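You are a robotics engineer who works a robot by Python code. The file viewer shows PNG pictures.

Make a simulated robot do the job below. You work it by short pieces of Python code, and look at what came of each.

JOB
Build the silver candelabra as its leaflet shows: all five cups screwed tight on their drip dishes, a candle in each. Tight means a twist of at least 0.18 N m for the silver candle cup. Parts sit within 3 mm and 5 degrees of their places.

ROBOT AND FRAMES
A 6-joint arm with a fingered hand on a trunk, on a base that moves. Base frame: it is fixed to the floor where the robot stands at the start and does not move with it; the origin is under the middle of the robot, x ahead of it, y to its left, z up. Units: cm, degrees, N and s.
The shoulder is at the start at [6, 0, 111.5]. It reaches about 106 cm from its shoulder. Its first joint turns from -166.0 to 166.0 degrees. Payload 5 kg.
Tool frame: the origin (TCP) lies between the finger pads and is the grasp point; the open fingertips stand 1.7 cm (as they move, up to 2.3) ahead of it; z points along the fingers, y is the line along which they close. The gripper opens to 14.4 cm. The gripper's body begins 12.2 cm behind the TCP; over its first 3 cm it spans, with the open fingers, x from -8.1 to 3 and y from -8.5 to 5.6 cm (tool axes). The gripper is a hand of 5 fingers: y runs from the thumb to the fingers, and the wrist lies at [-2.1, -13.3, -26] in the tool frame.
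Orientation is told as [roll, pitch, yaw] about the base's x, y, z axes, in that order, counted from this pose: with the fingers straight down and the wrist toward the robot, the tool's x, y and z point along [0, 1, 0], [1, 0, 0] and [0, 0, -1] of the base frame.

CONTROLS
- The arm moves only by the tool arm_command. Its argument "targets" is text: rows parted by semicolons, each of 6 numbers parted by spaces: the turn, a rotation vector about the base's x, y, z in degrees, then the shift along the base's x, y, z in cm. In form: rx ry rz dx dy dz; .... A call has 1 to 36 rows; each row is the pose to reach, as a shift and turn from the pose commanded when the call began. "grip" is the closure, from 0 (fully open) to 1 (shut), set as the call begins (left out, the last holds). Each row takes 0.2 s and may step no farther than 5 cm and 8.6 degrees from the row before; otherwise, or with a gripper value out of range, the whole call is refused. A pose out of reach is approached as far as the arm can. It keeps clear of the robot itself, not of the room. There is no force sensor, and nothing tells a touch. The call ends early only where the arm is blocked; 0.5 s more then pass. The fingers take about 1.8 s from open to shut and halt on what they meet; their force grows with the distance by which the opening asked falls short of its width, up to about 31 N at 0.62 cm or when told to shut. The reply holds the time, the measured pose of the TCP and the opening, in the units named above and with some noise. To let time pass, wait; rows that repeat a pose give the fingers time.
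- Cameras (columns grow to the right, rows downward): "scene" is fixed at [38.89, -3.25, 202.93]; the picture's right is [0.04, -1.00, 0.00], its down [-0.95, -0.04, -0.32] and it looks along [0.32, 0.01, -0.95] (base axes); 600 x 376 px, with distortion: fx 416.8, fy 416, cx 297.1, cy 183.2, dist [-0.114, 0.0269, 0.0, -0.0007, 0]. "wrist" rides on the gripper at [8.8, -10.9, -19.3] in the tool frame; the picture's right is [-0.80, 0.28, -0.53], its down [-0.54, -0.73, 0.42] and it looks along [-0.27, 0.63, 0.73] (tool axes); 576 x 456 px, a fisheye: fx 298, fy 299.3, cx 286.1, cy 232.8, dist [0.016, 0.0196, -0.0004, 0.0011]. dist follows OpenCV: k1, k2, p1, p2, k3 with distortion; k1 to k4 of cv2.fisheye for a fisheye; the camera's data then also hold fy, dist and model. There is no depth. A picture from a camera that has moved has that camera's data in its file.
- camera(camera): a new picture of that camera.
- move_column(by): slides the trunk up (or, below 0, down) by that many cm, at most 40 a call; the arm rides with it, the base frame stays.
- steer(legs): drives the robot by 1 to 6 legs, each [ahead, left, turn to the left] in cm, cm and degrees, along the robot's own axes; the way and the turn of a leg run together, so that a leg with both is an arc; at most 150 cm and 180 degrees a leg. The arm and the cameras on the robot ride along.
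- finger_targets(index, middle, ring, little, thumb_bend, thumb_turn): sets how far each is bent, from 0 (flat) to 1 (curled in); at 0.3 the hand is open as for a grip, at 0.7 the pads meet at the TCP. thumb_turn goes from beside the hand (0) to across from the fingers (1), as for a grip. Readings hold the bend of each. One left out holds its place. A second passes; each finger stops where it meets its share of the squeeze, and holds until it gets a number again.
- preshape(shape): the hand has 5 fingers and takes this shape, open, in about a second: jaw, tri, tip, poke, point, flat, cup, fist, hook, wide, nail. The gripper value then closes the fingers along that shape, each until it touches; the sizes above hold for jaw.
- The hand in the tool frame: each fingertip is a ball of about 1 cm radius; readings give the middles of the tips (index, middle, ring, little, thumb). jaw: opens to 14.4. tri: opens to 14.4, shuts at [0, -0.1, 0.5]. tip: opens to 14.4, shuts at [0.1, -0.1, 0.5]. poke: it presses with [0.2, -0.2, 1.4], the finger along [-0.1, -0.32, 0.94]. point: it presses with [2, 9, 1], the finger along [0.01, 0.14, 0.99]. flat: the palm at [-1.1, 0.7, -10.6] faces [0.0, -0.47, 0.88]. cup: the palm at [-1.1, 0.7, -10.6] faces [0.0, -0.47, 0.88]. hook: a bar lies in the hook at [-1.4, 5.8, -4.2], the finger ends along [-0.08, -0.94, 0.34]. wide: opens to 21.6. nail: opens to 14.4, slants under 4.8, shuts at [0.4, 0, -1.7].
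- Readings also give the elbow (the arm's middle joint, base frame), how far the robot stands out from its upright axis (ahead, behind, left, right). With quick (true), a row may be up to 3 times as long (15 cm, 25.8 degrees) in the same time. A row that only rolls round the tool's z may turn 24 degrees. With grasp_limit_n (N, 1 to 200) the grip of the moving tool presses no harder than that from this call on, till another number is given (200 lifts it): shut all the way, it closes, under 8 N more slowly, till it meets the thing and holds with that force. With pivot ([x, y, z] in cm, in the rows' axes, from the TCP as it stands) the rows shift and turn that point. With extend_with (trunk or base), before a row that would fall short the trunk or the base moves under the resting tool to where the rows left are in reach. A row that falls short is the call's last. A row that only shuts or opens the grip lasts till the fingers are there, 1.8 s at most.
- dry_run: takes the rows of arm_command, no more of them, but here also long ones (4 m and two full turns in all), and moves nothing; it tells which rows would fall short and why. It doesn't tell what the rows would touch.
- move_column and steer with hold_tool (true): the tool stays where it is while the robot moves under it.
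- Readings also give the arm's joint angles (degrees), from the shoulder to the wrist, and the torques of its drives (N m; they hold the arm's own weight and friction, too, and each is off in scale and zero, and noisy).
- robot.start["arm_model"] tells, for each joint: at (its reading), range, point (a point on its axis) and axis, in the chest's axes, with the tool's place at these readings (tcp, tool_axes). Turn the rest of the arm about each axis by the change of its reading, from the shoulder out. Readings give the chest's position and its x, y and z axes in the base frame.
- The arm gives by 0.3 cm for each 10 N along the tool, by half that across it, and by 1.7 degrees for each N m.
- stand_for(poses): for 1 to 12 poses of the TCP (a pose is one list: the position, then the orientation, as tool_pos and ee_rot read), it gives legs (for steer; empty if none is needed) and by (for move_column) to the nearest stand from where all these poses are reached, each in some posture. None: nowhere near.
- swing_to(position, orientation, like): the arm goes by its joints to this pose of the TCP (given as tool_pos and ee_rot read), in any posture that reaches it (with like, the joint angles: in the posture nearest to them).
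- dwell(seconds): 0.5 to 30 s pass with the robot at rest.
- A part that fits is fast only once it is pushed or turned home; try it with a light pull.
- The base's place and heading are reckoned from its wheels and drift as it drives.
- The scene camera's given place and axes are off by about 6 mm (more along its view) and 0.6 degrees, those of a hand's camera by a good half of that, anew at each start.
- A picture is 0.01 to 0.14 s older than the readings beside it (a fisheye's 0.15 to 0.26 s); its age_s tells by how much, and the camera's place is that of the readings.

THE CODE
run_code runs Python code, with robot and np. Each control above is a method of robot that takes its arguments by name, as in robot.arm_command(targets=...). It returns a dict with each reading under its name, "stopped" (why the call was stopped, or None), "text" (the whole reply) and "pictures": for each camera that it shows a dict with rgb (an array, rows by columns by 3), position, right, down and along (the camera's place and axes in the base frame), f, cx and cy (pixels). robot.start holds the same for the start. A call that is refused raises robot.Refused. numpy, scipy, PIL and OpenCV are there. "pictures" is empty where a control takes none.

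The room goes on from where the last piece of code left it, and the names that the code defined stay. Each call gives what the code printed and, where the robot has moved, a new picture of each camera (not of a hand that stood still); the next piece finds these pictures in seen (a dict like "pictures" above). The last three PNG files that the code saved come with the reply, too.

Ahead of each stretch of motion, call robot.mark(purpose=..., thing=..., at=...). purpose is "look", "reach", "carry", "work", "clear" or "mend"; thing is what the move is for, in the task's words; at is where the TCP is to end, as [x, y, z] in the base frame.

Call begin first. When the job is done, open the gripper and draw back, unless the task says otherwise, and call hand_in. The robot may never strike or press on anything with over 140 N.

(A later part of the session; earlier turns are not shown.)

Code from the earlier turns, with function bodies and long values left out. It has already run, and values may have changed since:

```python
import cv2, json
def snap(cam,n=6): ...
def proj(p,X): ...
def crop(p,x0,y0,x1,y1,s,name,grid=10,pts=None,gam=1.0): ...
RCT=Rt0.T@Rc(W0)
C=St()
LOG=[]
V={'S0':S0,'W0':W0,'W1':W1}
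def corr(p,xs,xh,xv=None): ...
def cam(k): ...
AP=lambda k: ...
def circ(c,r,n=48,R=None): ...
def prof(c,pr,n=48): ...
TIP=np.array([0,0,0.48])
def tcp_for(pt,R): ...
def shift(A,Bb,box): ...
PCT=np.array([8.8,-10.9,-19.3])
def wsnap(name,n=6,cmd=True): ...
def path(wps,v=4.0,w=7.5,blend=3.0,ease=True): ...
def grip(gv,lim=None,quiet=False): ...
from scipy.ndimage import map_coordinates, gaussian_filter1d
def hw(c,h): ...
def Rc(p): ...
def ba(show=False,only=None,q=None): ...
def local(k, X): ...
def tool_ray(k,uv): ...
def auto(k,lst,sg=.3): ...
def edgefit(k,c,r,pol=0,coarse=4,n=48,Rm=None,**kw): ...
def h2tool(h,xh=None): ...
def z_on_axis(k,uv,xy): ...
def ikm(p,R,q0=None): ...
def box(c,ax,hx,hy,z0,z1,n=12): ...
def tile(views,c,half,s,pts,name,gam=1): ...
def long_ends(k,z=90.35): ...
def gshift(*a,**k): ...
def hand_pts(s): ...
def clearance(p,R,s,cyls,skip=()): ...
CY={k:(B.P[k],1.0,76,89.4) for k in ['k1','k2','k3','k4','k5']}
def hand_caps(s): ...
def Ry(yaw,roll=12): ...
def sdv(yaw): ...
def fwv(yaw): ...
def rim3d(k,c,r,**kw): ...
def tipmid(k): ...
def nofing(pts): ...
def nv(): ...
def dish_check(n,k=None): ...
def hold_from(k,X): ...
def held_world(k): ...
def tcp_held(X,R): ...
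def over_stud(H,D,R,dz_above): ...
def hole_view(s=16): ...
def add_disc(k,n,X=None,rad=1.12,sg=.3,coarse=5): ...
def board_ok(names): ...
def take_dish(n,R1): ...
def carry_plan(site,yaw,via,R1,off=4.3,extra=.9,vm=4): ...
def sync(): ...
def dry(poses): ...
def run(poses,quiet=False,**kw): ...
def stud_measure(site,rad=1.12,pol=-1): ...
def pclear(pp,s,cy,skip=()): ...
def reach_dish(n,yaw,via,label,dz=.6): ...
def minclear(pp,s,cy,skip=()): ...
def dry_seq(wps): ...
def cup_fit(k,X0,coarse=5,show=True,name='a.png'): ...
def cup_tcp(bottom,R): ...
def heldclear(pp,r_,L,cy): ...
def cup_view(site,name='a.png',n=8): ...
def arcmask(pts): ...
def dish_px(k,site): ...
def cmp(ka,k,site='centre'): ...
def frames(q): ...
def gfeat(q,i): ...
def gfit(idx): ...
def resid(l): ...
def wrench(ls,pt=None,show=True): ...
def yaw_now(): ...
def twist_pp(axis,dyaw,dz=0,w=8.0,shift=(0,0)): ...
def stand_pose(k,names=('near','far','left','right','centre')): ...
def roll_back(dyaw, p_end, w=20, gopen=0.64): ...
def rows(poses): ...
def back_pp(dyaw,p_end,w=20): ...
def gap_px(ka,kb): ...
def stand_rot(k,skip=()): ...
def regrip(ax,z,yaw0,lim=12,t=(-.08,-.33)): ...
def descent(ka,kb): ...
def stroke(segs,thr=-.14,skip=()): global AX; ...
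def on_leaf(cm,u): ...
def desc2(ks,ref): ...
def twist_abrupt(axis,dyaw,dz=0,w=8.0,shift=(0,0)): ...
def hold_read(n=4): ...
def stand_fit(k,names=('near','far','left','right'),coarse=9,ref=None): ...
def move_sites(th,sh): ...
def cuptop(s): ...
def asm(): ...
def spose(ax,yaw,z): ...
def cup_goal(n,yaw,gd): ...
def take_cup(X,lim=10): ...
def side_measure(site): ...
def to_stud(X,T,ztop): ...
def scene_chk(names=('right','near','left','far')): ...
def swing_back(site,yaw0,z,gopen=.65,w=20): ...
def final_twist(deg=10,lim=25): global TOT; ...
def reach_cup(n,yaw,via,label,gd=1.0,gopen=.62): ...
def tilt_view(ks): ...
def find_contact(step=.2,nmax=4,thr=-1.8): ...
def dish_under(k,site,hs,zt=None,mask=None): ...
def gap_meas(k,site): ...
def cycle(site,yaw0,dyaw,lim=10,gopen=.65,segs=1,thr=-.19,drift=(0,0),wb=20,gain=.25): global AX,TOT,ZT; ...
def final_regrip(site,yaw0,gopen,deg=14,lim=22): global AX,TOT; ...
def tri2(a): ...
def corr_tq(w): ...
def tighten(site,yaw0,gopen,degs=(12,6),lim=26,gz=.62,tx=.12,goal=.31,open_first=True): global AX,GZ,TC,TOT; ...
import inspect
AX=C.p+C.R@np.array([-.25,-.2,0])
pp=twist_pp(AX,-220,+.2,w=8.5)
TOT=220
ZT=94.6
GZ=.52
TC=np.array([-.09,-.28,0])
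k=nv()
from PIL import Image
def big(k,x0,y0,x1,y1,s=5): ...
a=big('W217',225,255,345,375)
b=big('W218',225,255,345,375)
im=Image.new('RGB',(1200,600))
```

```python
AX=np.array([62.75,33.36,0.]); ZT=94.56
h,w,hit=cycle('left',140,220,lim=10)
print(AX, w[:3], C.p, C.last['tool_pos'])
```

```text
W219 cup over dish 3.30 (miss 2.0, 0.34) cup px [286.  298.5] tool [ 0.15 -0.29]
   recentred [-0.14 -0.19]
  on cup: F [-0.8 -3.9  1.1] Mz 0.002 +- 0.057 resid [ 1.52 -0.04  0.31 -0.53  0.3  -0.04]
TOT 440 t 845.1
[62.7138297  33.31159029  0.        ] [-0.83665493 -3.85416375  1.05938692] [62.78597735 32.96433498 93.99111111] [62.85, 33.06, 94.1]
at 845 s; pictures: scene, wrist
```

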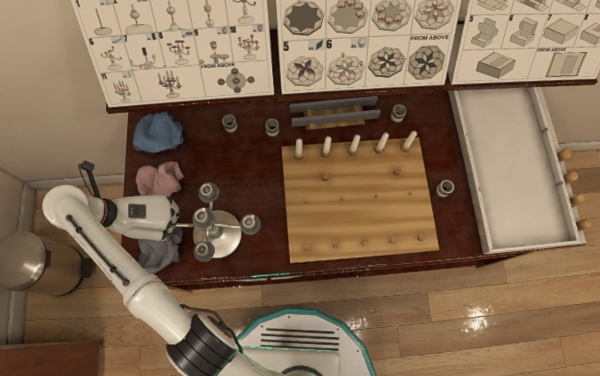

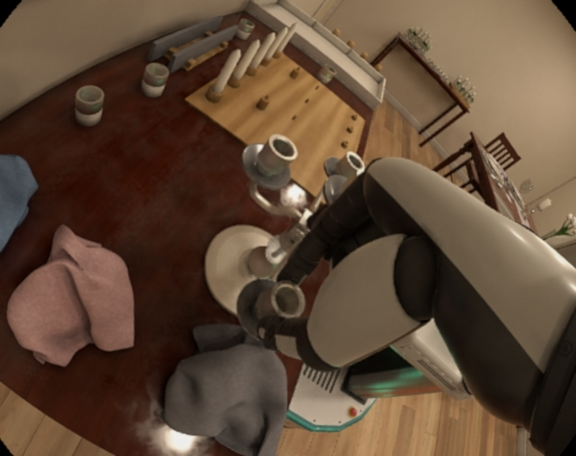

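```python
for i in range(2):
    h,w,hit=cycle('left',140,220,lim=10,drift=(.04,.22))
    print(AX, w[:3].round(1), C.p.round(2))
    if hit: break
```

```text
W220 cup over dish 3.30 (miss 2.5, 0.34) cup px [287.4 300. ] tool [-0.01 -0.34]
  on cup: F [1.9 2.5 0.4] Mz -0.029 +- 0.057 resid [-0.47  0.13 -1.43 -0.14 -0.41  0.11]
TOT 660 t 858.7
[62.71178074 33.28560686  0.        ] [1.9 2.5 0.4] [62.86 33.2  93.94]
   W221 cup over dish 3.44 (miss 1.5, 0.35) cup px [286.1 300.3] tool [ 0.09 -0.42]
   recentred [-0.01 -0.23]
  on cup: F [-0.5 -1.6 -0.1] Mz 0.063 +- 0.057 resid [ 0.59  0.61  0.07 -0.14  0.14 -0.1 ]
TOT 880 t 872.6
[62.70881859 33.22824463  0.        ] [-0.5 -1.6 -0.1] [62.88 33.08 93.89]
at 873 s; pictures: scene, wrist
```

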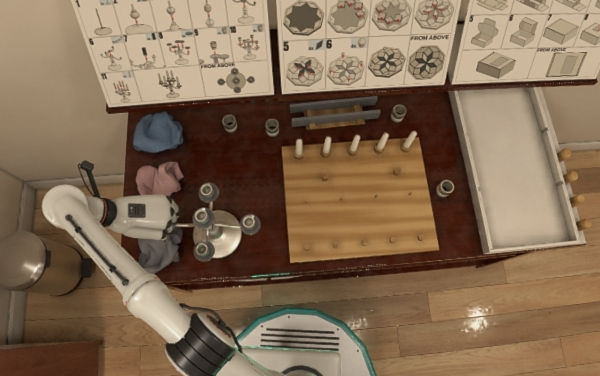

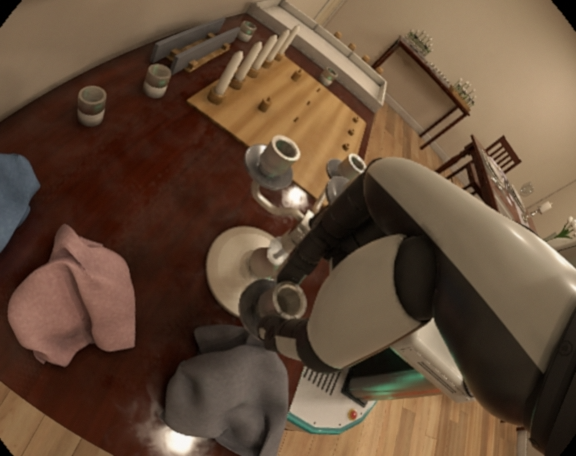

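```python
k=nv(); wsnap(k); print(gap_meas(k,'left')[0])
a=big('W218',225,255,345,375); b=big(k,225,255,345,375)
im=Image.new('RGB',(1200,1200)); im.paste(a,(0,0)); im.paste(b,(600,0)); im.paste(big('W219',225,255,345,375),(0,600)); im.paste(big('W221',225,255,345,375),(600,600)); im.save('cmp.png')
```

```text
W222 cup over dish 3.15 (miss 1.1, 0.26) cup px [288.7 300.6] tool [-0.12 -0.33]
3.149999999998954
at 873 s; pictures: cmp.png
```

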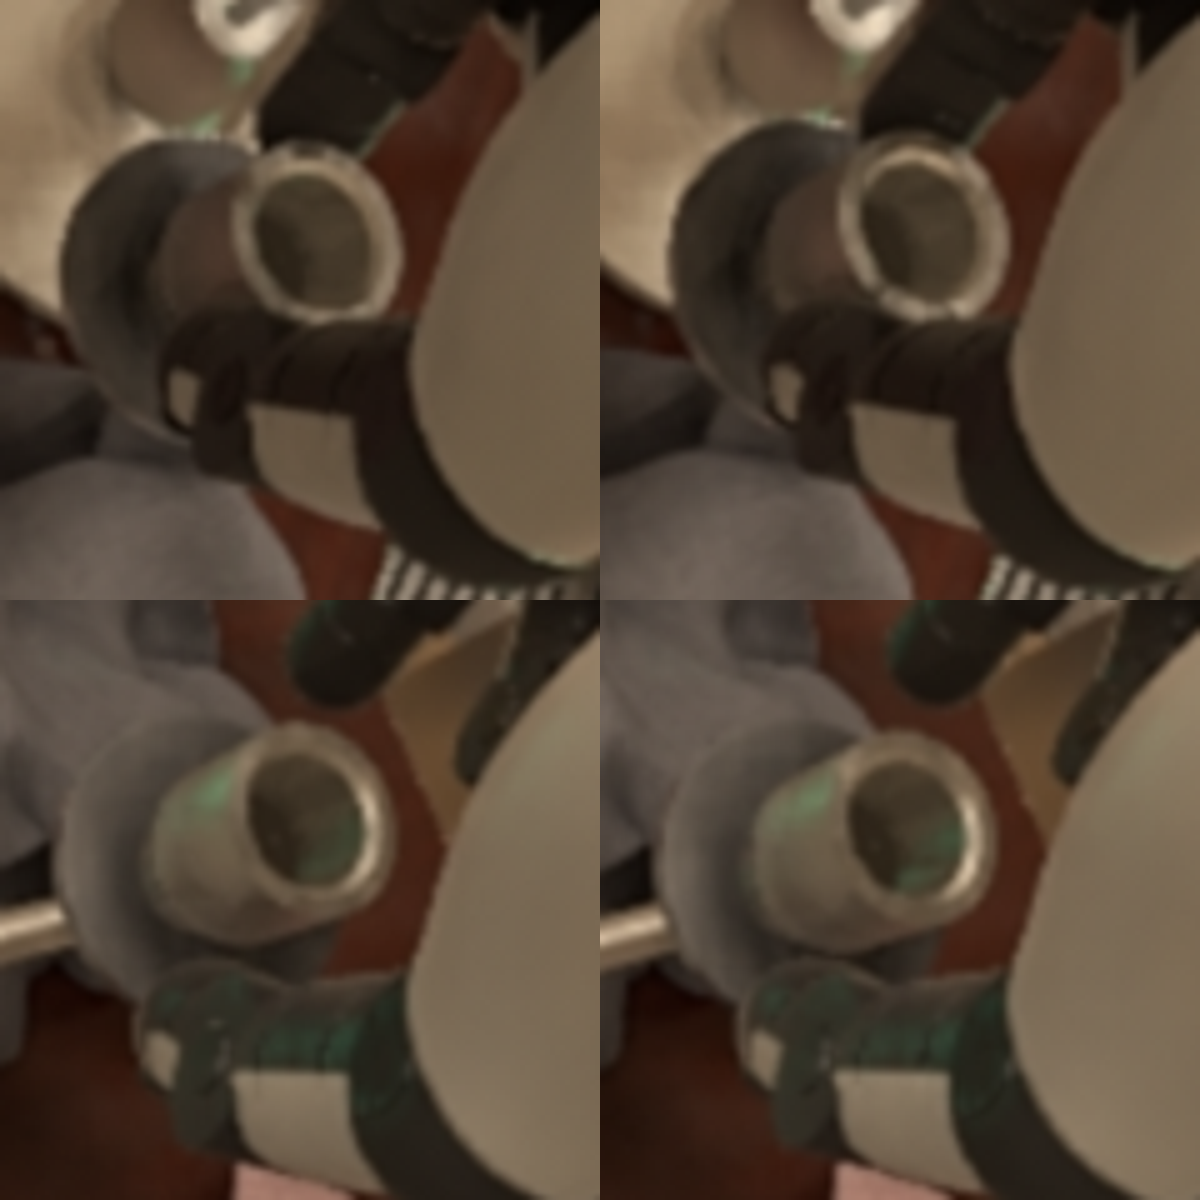

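```python
AX=np.array([62.72,33.22,0.])
for i in range(2):
    h,w,hit=cycle('left',140,220,lim=10,drift=(.02,.2))
    print(AX, w[:3].round(1), C.p.round(2))
    if hit: break
k=nv(); wsnap(k); print(gap_meas(k,'left')[0])
```

```text
W223 cup over dish 3.23 (miss 1.6, 0.34) cup px [287.1 299.4] tool [ 0.04 -0.31]
  on cup: F [1.  1.2 1.5] Mz 0.020 +- 0.057 resid [-0.3  -1.05 -0.83 -0.23 -0.31  0.07]
TOT 1100 t 886.0
[62.70471886 33.19017452  0.        ] [1.  1.2 1.5] [62.8  33.09 93.84]
   W224 cup over dish 3.16 (miss 0.7, 0.23) cup px [288.1 300.2] tool [-0.06 -0.33]
  on cup: F [ 0.1 -0.5 -0.3] Mz 0.072 +- 0.057 resid [-0.13  0.39  0.17 -0.16 -0.05 -0.04]
TOT 1320 t 899.8
[62.70910566 33.17715273  0.        ] [ 0.1 -0.5 -0.3] [62.86 33.09 93.8 ]
   W225 cup over dish 3.07 (miss 1.1, 0.19) cup px [287.9 300. ] tool [-0.04 -0.32]
3.069999999999027
at 900 s; pictures: scene, wrist
```

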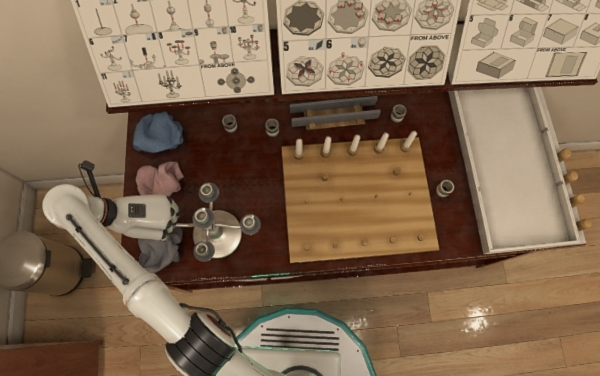

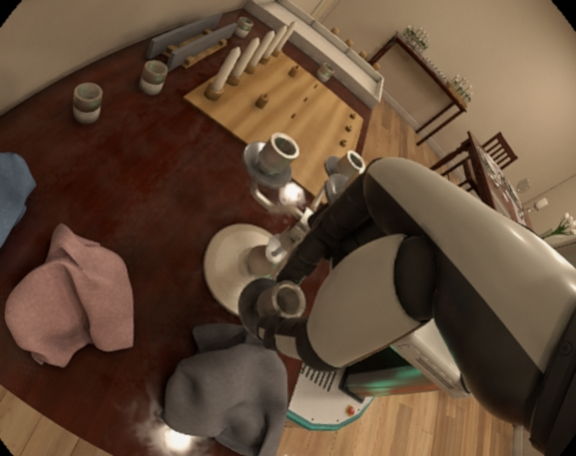

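```python
h,w,hit=cycle('left',140,220,lim=16,segs=4,thr=-.16,drift=(.02,.2))
print(hit,AX, w[:3].round(1), C.p.round(2), yaw_now(), corr_tq(w))
k=nv(); wsnap(k); print(gap_meas(k,'left')[0]); print(LOG[-1]['fingertips'])
```

```text
W226 cup over dish 3.10 (miss 0.4, 0.20) cup px [288.3 300.9] tool [-0.1  -0.37]
  on cup: F [3.5 0.5 0.3] Mz 0.008 +- 0.067 resid [ 1.27 -0.43 -1.21 -0.12 -0.99 -0.2 ]
  on cup: F [ 2.8 -1.1  0.2] Mz -0.008 +- 0.070 resid [ 1.24  0.2  -0.96 -0.62 -0.3  -0.1 ]
  on cup: F [-1.1 -3.8  1.4] Mz -0.060 +- 0.057 resid [ 1.64 -0.31  0.33 -0.24  0.81 -0.18]
  on cup: F [-0.7  0.6 -0.2] Mz -0.227 +- 0.057 resid [-0.3   0.33 -0.12  0.32  0.38  0.12]
[-0.23, -0.22, -0.24]
  on cup: F [-0.6  0.6 -0.1] Mz -0.227 +- 0.041 resid [-0.2  -0.14  0.09  0.31  0.31  0.14]
TOT 1540 t 915.9
True [62.72703454 33.164685    0.        ] [-0.6  0.6 -0.1] [62.9  33.06 93.75] -80.00000000000003 -0.20536750904621856
   W227 cup over dish 3.09 (miss 0.5, 0.20) cup px [288.3 300.3] tool [-0.09 -0.32]
3.0899999999990087
[[0.19, 2.02, 0.64], [-1.2, -0.37, -8.36], [-3.54, -0.59, -9.37], [-5.25, -0.8, -10.14], [-0.3, -2.55, 0.38]]
at 917 s; pictures: scene, wrist
```

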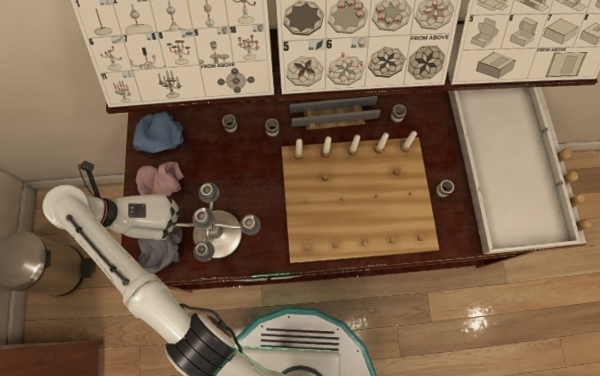

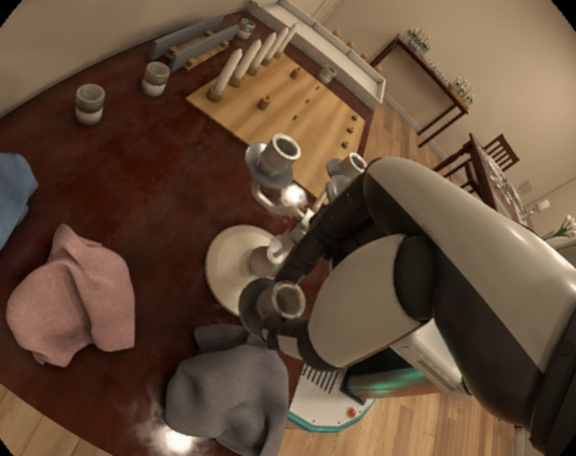

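```python
a=C.p+C.R@np.array([.02,-.3,0])
for d in (5,10,16,22):
    pp=twist_pp(a,-d,0,w=4); print(d, dry(pp)[0], clearance(pp[-1][0],pp[-1][1],2.3,asm()))
print(LOG[-1]['joint angles'])
```

```text
5 True (np.float64(1.0), 'd_left', 0)
10 True (np.float64(1.0), 'd_left', 0)
16 True (np.float64(1.0), 'd_left', 0)
22 True (np.float64(1.0), 'd_left', 0)
[-52.0, 37.1, 0.0, 63.0, -76.2, 132.2, 82.1]
at 917 s; pictures: scene, wrist
```

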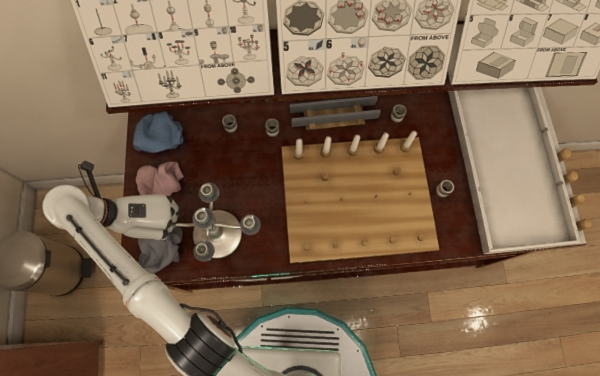

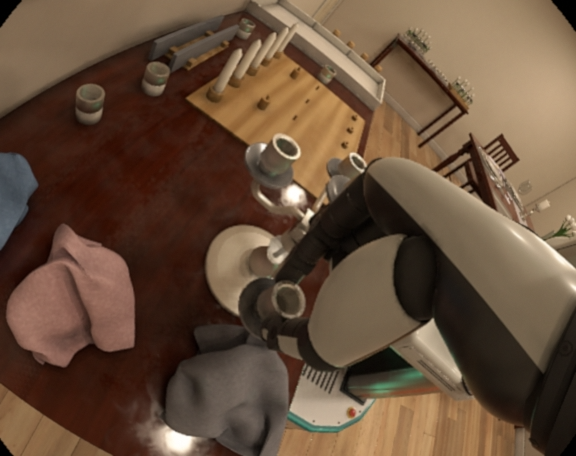

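```python
cy={k:v for k,v in asm().items() if k not in('d_left','s_left')}
for d in (0,10,20):
    pp=twist_pp(a,-max(d,.1),0,w=4); print(d, clearance(pp[-1][0],pp[-1][1],2.3,cy))
if clearance(*twist_pp(a,-10,0,w=4)[-1],2.3,cy)[0]>.8:
    w=final_twist(9,25); print(corr_tq(w))
```

```text
0 (np.float64(2.47), 'd_centre', 3)
10 (np.float64(2.46), 'd_centre', 1)
20 (np.float64(2.39), 'd_centre', 1)
t 918.5 pos [62.88, 33.03, 93.74] rot [-0.1, -0.4, -88.5] dp [ 0.02 -0.03 -0.01] dr [-0.4  0.1  0.5] open 2.05 stop None 
  q [-51.0, 40.7, 0.0, 57.2, -80.6, 142.6, 80.9] tq [1.7, -32.58, -0.06, -12.06, -1.84, -0.09, 0.43] chest 97.55
[-0.4, -0.41, -0.44, -0.33]
  on cup: F [ 0.1 -1.5 -0. ] Mz -0.387 +- 0.038 resid [ 1.18 -0.37  0.62 -0.16  0.28  0.36]
[0.19, 2.02, 0.64] [-0.08, -2.46, 0.46]
-0.3848635372455873
at 920 s; pictures: scene, wrist
```

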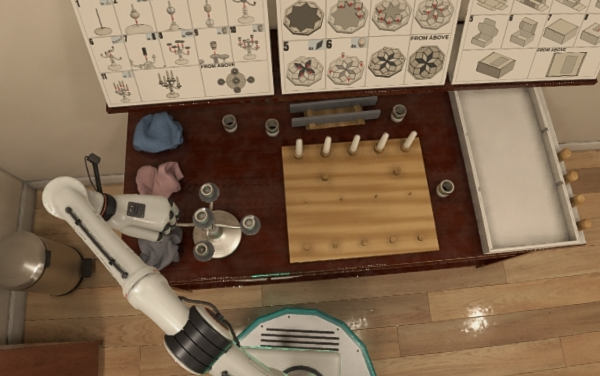

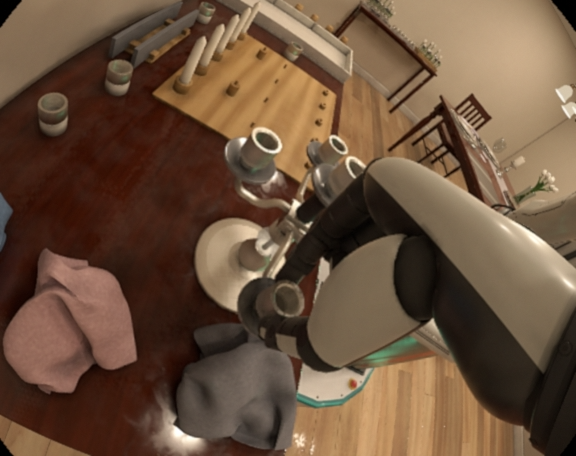

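```python
p=snap('scene',12); 
crop(p,70,0,280,115,6,'a.png',grid=0)
crop(p,280,115,440,175,8,'b.png',grid=10)
print([k for k in V.keys() if not k.startswith('W')], len(V))
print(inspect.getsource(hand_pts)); print(CY.keys()); print({k:v for k,v in CY.items()})
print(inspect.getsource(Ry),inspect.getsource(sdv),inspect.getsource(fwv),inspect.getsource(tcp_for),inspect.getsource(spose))
```

```text
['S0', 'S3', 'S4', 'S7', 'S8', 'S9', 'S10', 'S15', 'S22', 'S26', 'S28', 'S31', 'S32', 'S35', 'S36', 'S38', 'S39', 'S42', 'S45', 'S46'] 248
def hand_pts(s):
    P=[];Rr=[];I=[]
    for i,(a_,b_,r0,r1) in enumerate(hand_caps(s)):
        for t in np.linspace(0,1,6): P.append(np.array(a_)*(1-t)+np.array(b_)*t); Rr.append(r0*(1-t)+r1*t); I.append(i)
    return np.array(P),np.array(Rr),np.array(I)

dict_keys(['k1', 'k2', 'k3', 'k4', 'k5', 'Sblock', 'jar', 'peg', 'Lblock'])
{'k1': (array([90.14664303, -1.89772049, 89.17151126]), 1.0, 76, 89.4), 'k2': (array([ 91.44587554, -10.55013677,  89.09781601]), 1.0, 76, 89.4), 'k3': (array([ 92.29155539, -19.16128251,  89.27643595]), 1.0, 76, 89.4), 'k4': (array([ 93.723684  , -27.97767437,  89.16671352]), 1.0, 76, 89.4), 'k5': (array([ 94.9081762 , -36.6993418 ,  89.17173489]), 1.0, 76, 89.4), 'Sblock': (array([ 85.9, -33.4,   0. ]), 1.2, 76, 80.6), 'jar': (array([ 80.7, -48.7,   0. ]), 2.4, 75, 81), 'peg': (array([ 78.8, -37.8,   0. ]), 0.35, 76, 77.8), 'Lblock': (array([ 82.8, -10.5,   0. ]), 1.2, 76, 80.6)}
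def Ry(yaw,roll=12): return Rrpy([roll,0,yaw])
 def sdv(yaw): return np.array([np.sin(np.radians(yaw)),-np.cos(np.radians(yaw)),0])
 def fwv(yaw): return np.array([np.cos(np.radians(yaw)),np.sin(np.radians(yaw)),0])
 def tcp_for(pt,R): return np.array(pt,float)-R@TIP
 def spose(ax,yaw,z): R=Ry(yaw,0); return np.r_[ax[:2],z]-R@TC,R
at 920 s; pictures: a.png, b.png
```

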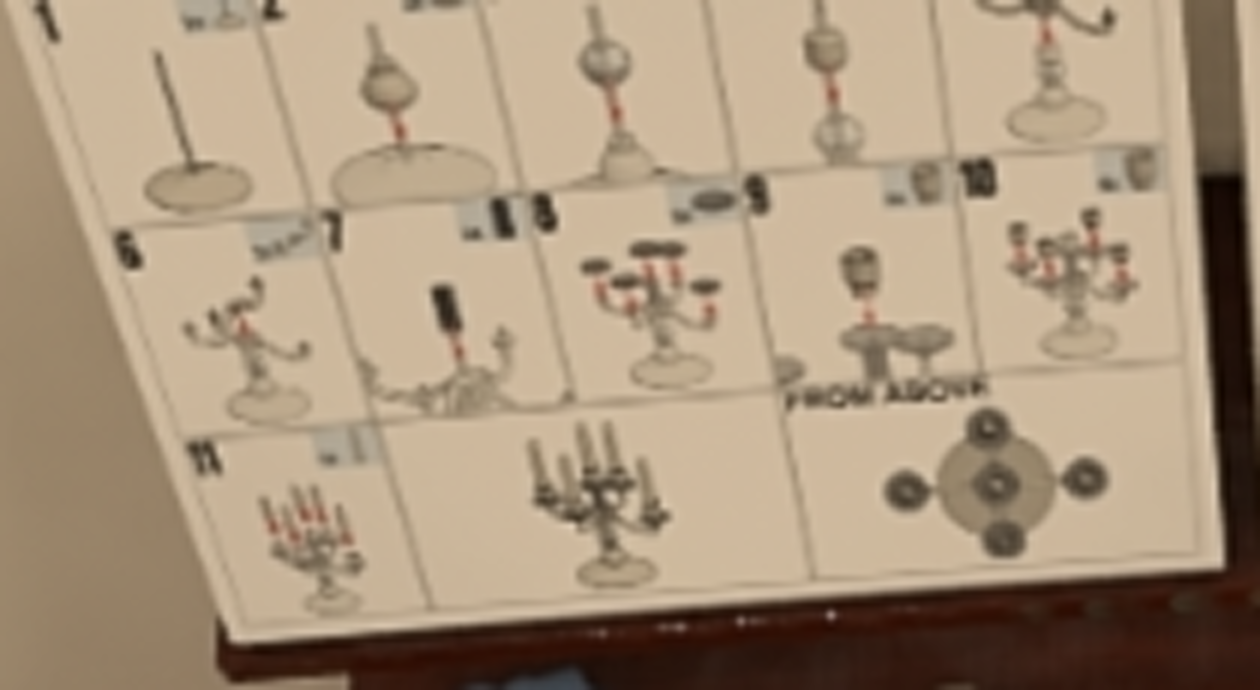

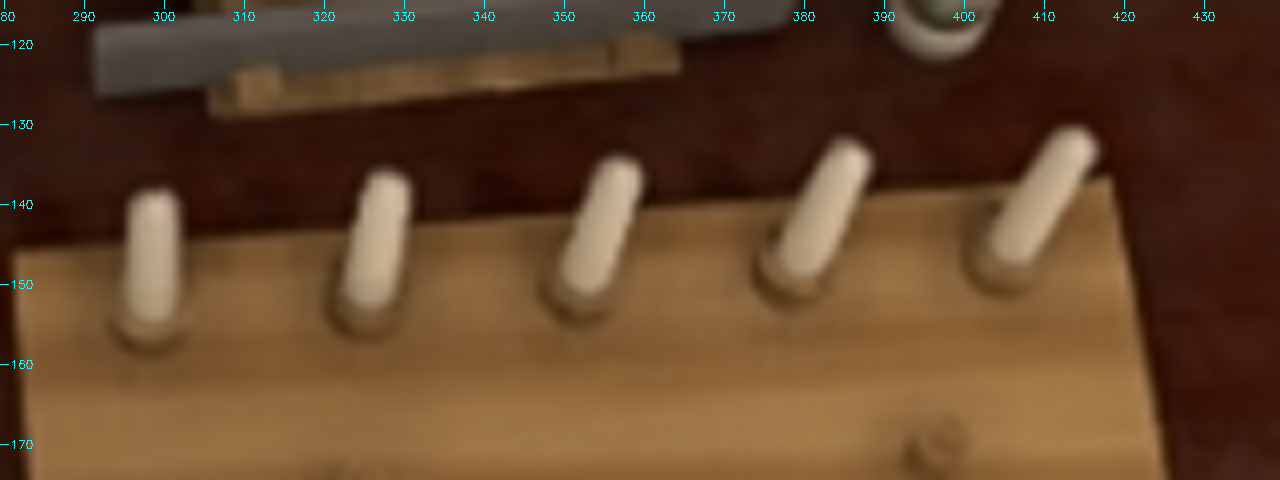

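```python
print(TIP, PCT, RCT)
res=[]
for k,v in V.items():
    if not k.startswith('W'): continue
    cm=cam(k)
    for n in ('k1','k2','k3','k4','k5'):
        X=CY[n][0].copy(); P=np.array([X,X-[0,0,12]])
        d=np.linalg.norm(P.mean(0)-v['position'])
        u=proj(cm,P)
        fr=((P-v['position'])@v['along']>0).all()
        if fr and (u[:,0]>0).all() and (u[:,0]<576).all() and (u[:,1]>0).all() and (u[:,1]<456).all() and (u[:,0]<300).all(): res.append((round(np.linalg.norm(u[0]-u[1])),round(d,1),k,n,u.round().tolist()))
res.sort(key=lambda x:x[1]); 
for r_ in res[:25]: print(r_)
```

```text
[0.   0.   0.48] [  8.8 -10.9 -19.3] [[-0.79651738 -0.54314915 -0.26561076]
 [ 0.28547015 -0.72509922  0.62668805]
 [-0.53297923  0.42334398  0.732607  ]]
(52, np.float64(19.0), 'W41', 'k3', [[149.0, 450.0], [200.0, 446.0]])
(51, np.float64(19.1), 'W40', 'k3', [[149.0, 448.0], [200.0, 445.0]])
(75, np.float64(20.3), 'W40', 'k4', [[234.0, 270.0], [242.0, 345.0]])
(75, np.float64(20.3), 'W41', 'k4', [[234.0, 271.0], [242.0, 346.0]])
(49, np.float64(24.4), 'W39', 'k3', [[132.0, 424.0], [180.0, 432.0]])
(134, np.float64(24.5), 'W154', 'k4', [[23.0, 22.0], [35.0, 156.0]])
(134, np.float64(24.5), 'W155', 'k4', [[23.0, 22.0], [35.0, 155.0]])
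(98, np.float64(24.7), 'W40', 'k5', [[291.0, 167.0], [278.0, 264.0]])
(99, np.float64(24.7), 'W41', 'k5', [[291.0, 167.0], [278.0, 265.0]])
(58, np.float64(25.4), 'W39', 'k4', [[198.0, 295.0], [217.0, 349.0]])
(102, np.float64(26.4), 'W27', 'k1', [[271.0, 113.0], [230.0, 207.0]])
(104, np.float64(27.4), 'W33', 'k3', [[203.0, 79.0], [181.0, 181.0]])
(104, np.float64(27.4), 'W34', 'k3', [[202.0, 79.0], [180.0, 181.0]])
(118, np.float64(27.4), 'W154', 'k5', [[151.0, 9.0], [121.0, 123.0]])
(118, np.float64(27.4), 'W155', 'k5', [[151.0, 8.0], [121.0, 123.0]])
(75, np.float64(29.0), 'W39', 'k5', [[251.0, 204.0], [251.0, 280.0]])
(75, np.float64(31.1), 'W32', 'k4', [[278.0, 181.0], [242.0, 246.0]])
(103, np.float64(31.3), 'W33', 'k2', [[118.0, 44.0], [117.0, 147.0]])
(103, np.float64(31.3), 'W34', 'k2', [[117.0, 44.0], [116.0, 147.0]])
(78, np.float64(31.8), 'W32', 'k3', [[189.0, 136.0], [175.0, 213.0]])
(67, np.float64(33.6), 'W26', 'k1', [[245.0, 180.0], [219.0, 241.0]])
(97, np.float64(34.7), 'W181', 'k3', [[261.0, 14.0], [212.0, 98.0]])
(97, np.float64(34.7), 'W182', 'k3', [[261.0, 14.0], [212.0, 98.0]])
(92, np.float64(35.3), 'W3', 'k2', [[274.0, 59.0], [261.0, 149.0]])
(81, np.float64(35.3), 'W32', 'k2', [[116.0, 101.0], [119.0, 181.0]])
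at 920 s; pictures: none, as the robot has not moved
```

```python
def cprof(X,n=24):
    return prof(X,[(.05,0),(.95,-2.0),(.95,-6),(.95,-10.3)],n)
ims=[]
for k,n,box in (('W27','k1',(205,95,305,235)),('W34','k3',(145,60,245,200)),('W155','k5',(90,0,190,140)),('W41','k5',(235,150,335,290))):
    ims.append(crop(V[k],*box,7,None,grid=10))
Image.fromarray(np.hstack(ims[:2])).save('a.png'); Image.fromarray(np.hstack(ims[2:])).save('b.png')
Image.fromarray(V['W41']['rgb']).resize((1152,912)).save('c.png')
```

```text
at 920 s; pictures: a.png, b.png, c.png
```

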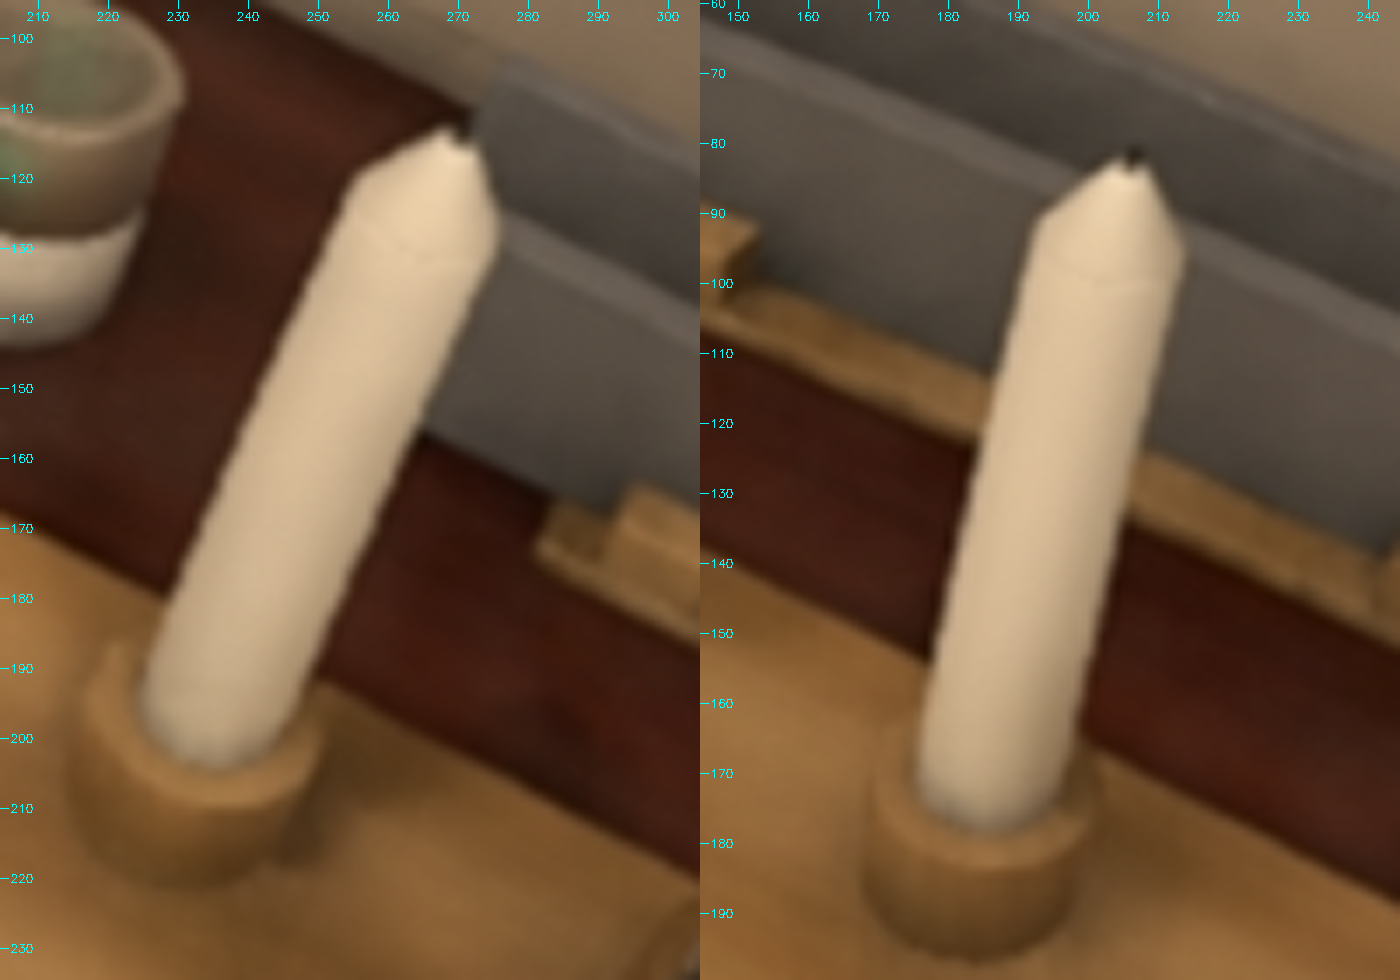

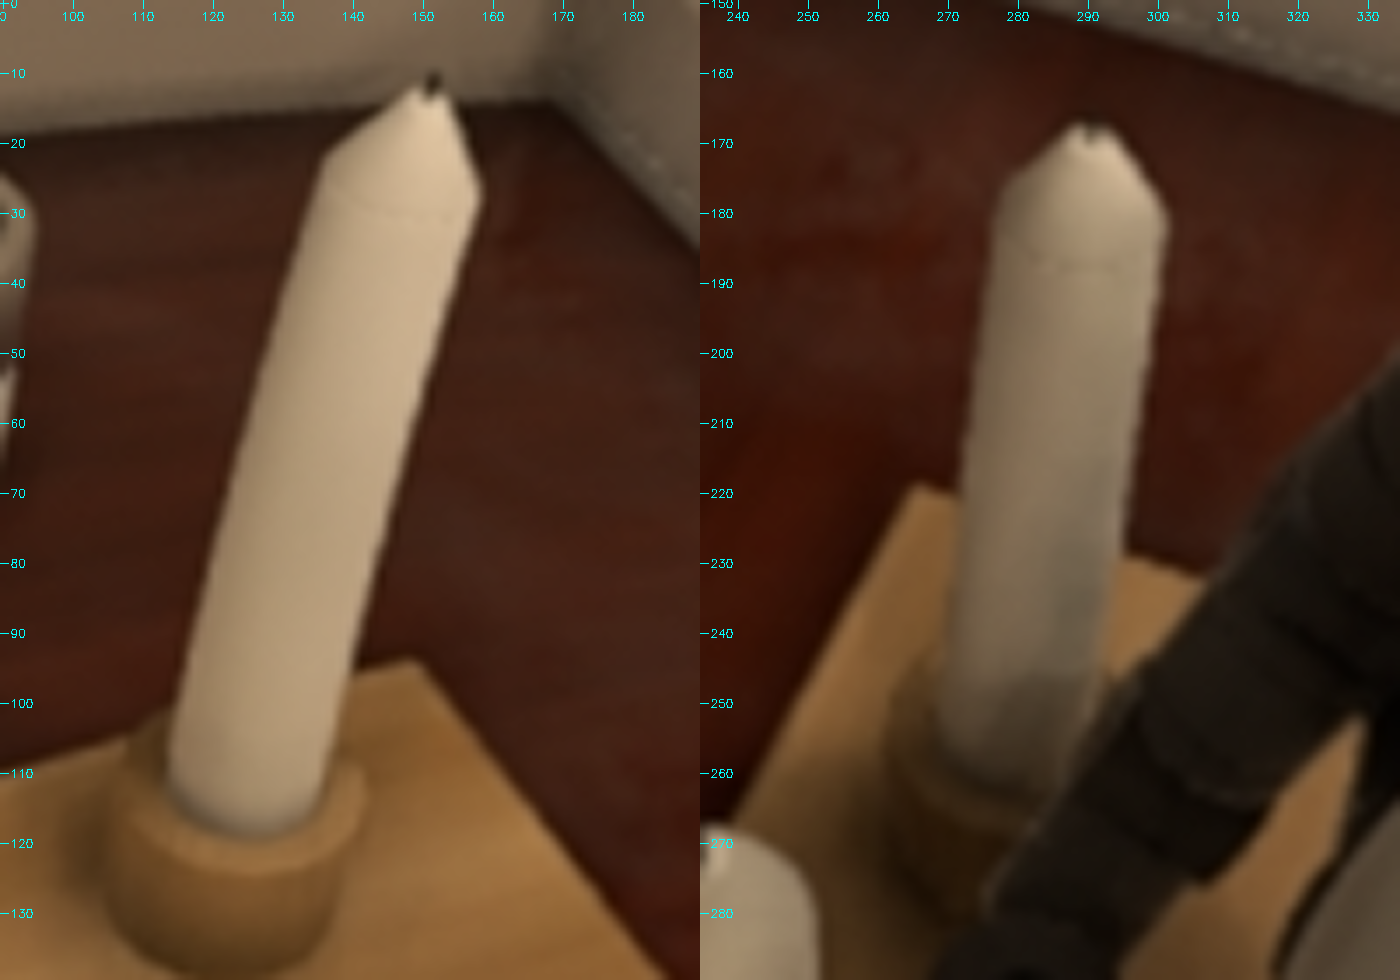

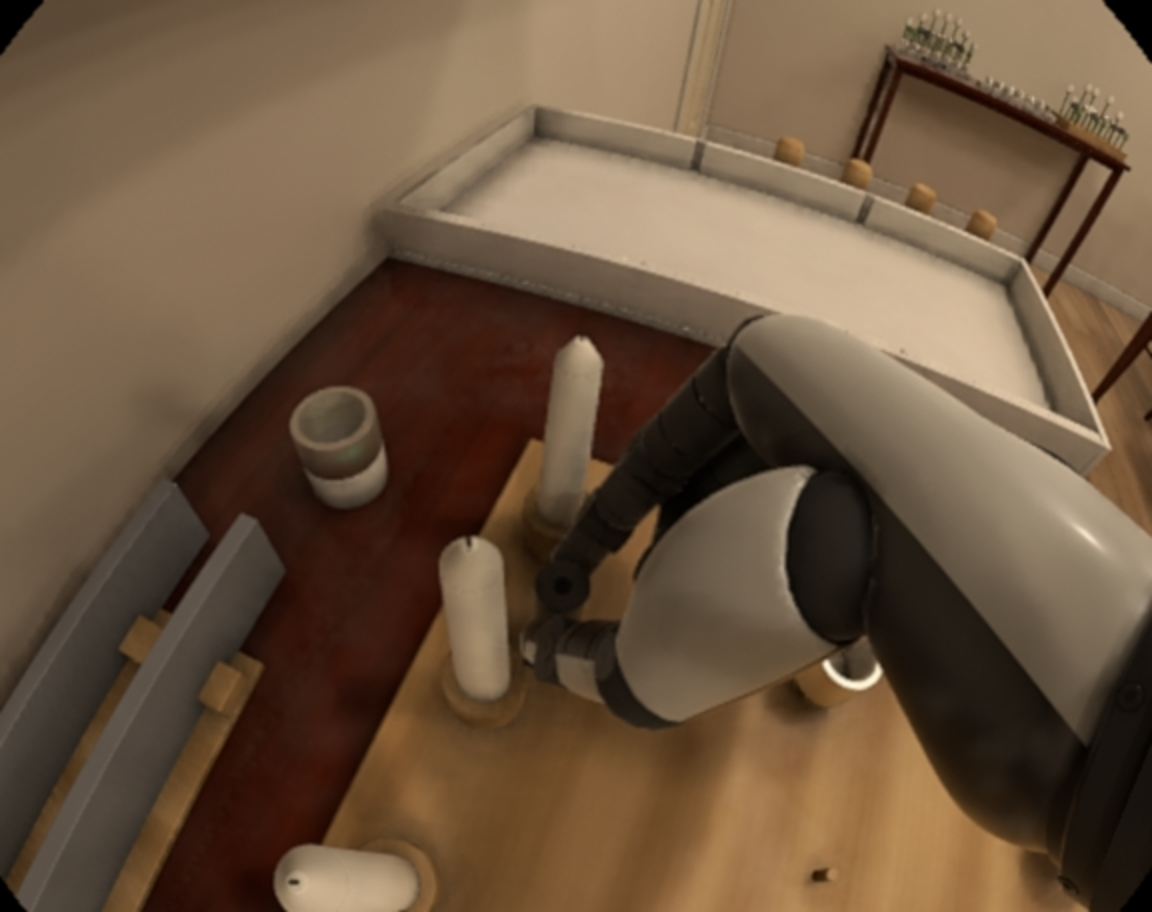

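```python
for c in hand_caps(2.0): print(c)
```

```text
((0, 2.0, 0.5), (0.3, 4.0, -1.3), 0.9, 1.05)
((0.3, 4.0, -1.3), (0.9, 5.2, -5.0), 1.05, 1.15)
((0.9, 5.2, -5.0), (1.8, 3.9, -10.5), 1.15, 1.4)
((-1.2, 4.8, -3.1), (-1.4, 0.8, -2.9), 1.1, 1.05)
((-1.2, 4.8, -3.1), (-0.7, 4.3, -10.3), 1.1, 1.3)
((-1.4, 0.8, -2.9), (-1.25, -0.5, -7), 1.0, 0.9)
((-3.7, 4.5, -3.9), (-3.7, 0.5, -4), 1.1, 1.05)
((-3.7, 4.5, -3.9), (-3.3, 4, -10.5), 1.1, 1.3)
((-6.3, 3.6, -5.4), (-5.7, 0, -5.6), 1.1, 1.0)
((-6.3, 3.6, -5.4), (-6.6, 3, -11.5), 1.1, 1.4)
((0, -2.0, 0.4), (0, -3.8, -1.0), 0.95, 1.2)
((0, -3.8, -1.0), (0, -4.8, -5.3), 1.2, 1.5)
((0, -4.8, -5.8), (0, -3.8, -11), 1.9, 2.3)
((-1, 2, -12), (-1.5, -6, -18), 3.5, 3.8)
((-4.5, 1.5, -12), (-3.5, -6, -18), 3.3, 3.8)
((-2.1, -6.5, -18), (-2.1, -13.3, -26), 4.3, 4.8)
((0, -8, -19), (8.8, -10.9, -19.3), 1, 2.2)
at 920 s; pictures: none, as the robot has not moved
```

```python
from scipy.optimize import least_squares
def sil(cm,P0,ax,r,ss):
    ax=ax/np.linalg.norm(ax); A=P0+np.outer(ss,ax); v=cm['position']-A; v-=np.outer(v@ax,ax); d=np.linalg.norm(v,axis=1); v/=d[:,None]; s=np.cross(ax,v)
    c=(r/d)[:,None]; q=np.sqrt(1-c**2); 
    return np.vstack([A+r*(c*v+q*s),A+r*(c*v-q*s)]),np.vstack([A,A])
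def sil_edges(k,P0,ax,r,ss,search=3.0,thr=.035,mask=None,chan=(.2,.3,.5)):
    cm=cam(k); g=V[k]['rgbf']@np.array(chan); g=cv2.GaussianBlur(g.astype(np.float32),(0,0),.5)
    S,A=sil(cm,P0,ax,r,ss); u=proj(cm,S); u2=proj(cm,S+ax*.1); t=u2-u; n=np.c_[t[:,1],-t[:,0]]; n/=np.linalg.norm(n,axis=1)[:,None]; n*=np.sign(((u-proj(cm,A))*n).sum(1))[:,None]
    ds=np.arange(-search-1,search+1.01,.1); Q=u[:,None]+ds[None,:,None]*n[:,None]
    I=map_coordinates(g,[Q[...,1],Q[...,0]],order=3,mode='nearest'); D=-(I[:,10:]-I[:,:-10]); dd=ds[5:-5]
    j=D.argmax(1); st=D[np.arange(len(j)),j]/(I.mean(1)+20); ok=(st>thr)&(j>3)&(j<len(dd)-4)&(u[:,0]>3)&(u[:,0]<g.shape[1]-4)&(u[:,1]>3)&(u[:,1]<g.shape[0]-4)
    if mask is not None: ok&=mask(u)
    return u+dd[j][:,None]*n,n,ok,st
def candle_static(name,ks,z0=79.6,z1=86.8,show=False):
    X=CY[name][0]; x=np.array([X[0],X[1],0,0,1.0]); ss=np.linspace(z0-83,z1-83,16)
    for it in range(3):
        P0=np.r_[x[:2],83]; ax=np.r_[x[2:4],1]
        E=[sil_edges(k,P0,ax,x[4],ss,search=(5,2.5,1.5)[it]) for k in ks]
        def f(y):
            o=[]
            for k,(e,n,ok,st) in zip(ks,E):
                S,_=sil(cam(k),np.r_[y[:2],83],np.r_[y[2:4],1],y[4],ss); o.append((((proj(cam(k),S)-e)*n).sum(1))[ok])
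            return np.r_[np.concatenate(o),y[2:4]/.05]
        s=least_squares(f,x,loss='soft_l1',f_scale=.5); x=s.x
    print(name,'xy',x[:2].round(2),'tilt',np.degrees(x[2:4]).round(2),'r %.3f'%x[4],'rms %.2f'%np.sqrt(np.mean(s.fun**2)),len(s.fun))
    return x
KS={}
for n,ks in (('k1',['W27','W26','W3']),('k2',['W34','W32','W3','W27']),('k3',['W34','W32','W182','W39']),('k4',['W155','W32','W39','W41']),('k5',['W155','W39','W41'])):
    KS[n]=candle_static(n,ks)
for k,n in (('W27','k1'),('W34','k3'),('W155','k5'),('W41','k5')): candle_static(n,[k])
ims=[]
for k,n,box in (('W27','k1',(205,95,305,235)),('W34','k3',(145,60,245,200))):
    X=np.r_[KS[n][:2],0]
    ims.append(crop(V[k],*box,7,None,grid=10,pts=proj(cam(k),prof(X,[(.02,89.1),(.2,88.7),(1.0,87.4),(1.0,78.5),(1.5,78.5),(1.5,76.5)],24))))
Image.fromarray(np.hstack(ims[:2])).save('a.png')
```

```text
k1 xy [90.16 -1.88] tilt [10.73  2.72] r 0.968 rms 0.59 98
k2 xy [ 91.57 -10.55] tilt [-0.69 -0.68] r 0.984 rms 0.65 114
k3 xy [ 92.72 -19.26] tilt [8.36 4.52] r 0.970 rms 0.73 128
k4 xy [ 93.79 -28.02] tilt [ 1.55 -0.48] r 0.972 rms 0.65 127
k5 xy [ 94.95 -36.78] tilt [ 1.55 -1.48] r 0.953 rms 0.65 91
code220:4: RuntimeWarning: invalid value encountered in sqrt
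  c=(r/d)[:,None]; q=np.sqrt(1-c**2);
k1 xy [68.17 19.23] tilt [-0.  0.] r 25.797 rms 0.00 2
k3 xy [ 76.36 -26.87] tilt [-0.32  0.28] r 0.686 rms 0.48 4
k5 xy [105.37  46.83] tilt [0.73 2.21] r 79.532 rms 0.43 5
k5 xy [ 89.34 -21.72] tilt [0. 0.] r 0.409 rms 0.00 2
at 920 s; pictures: a.png
```

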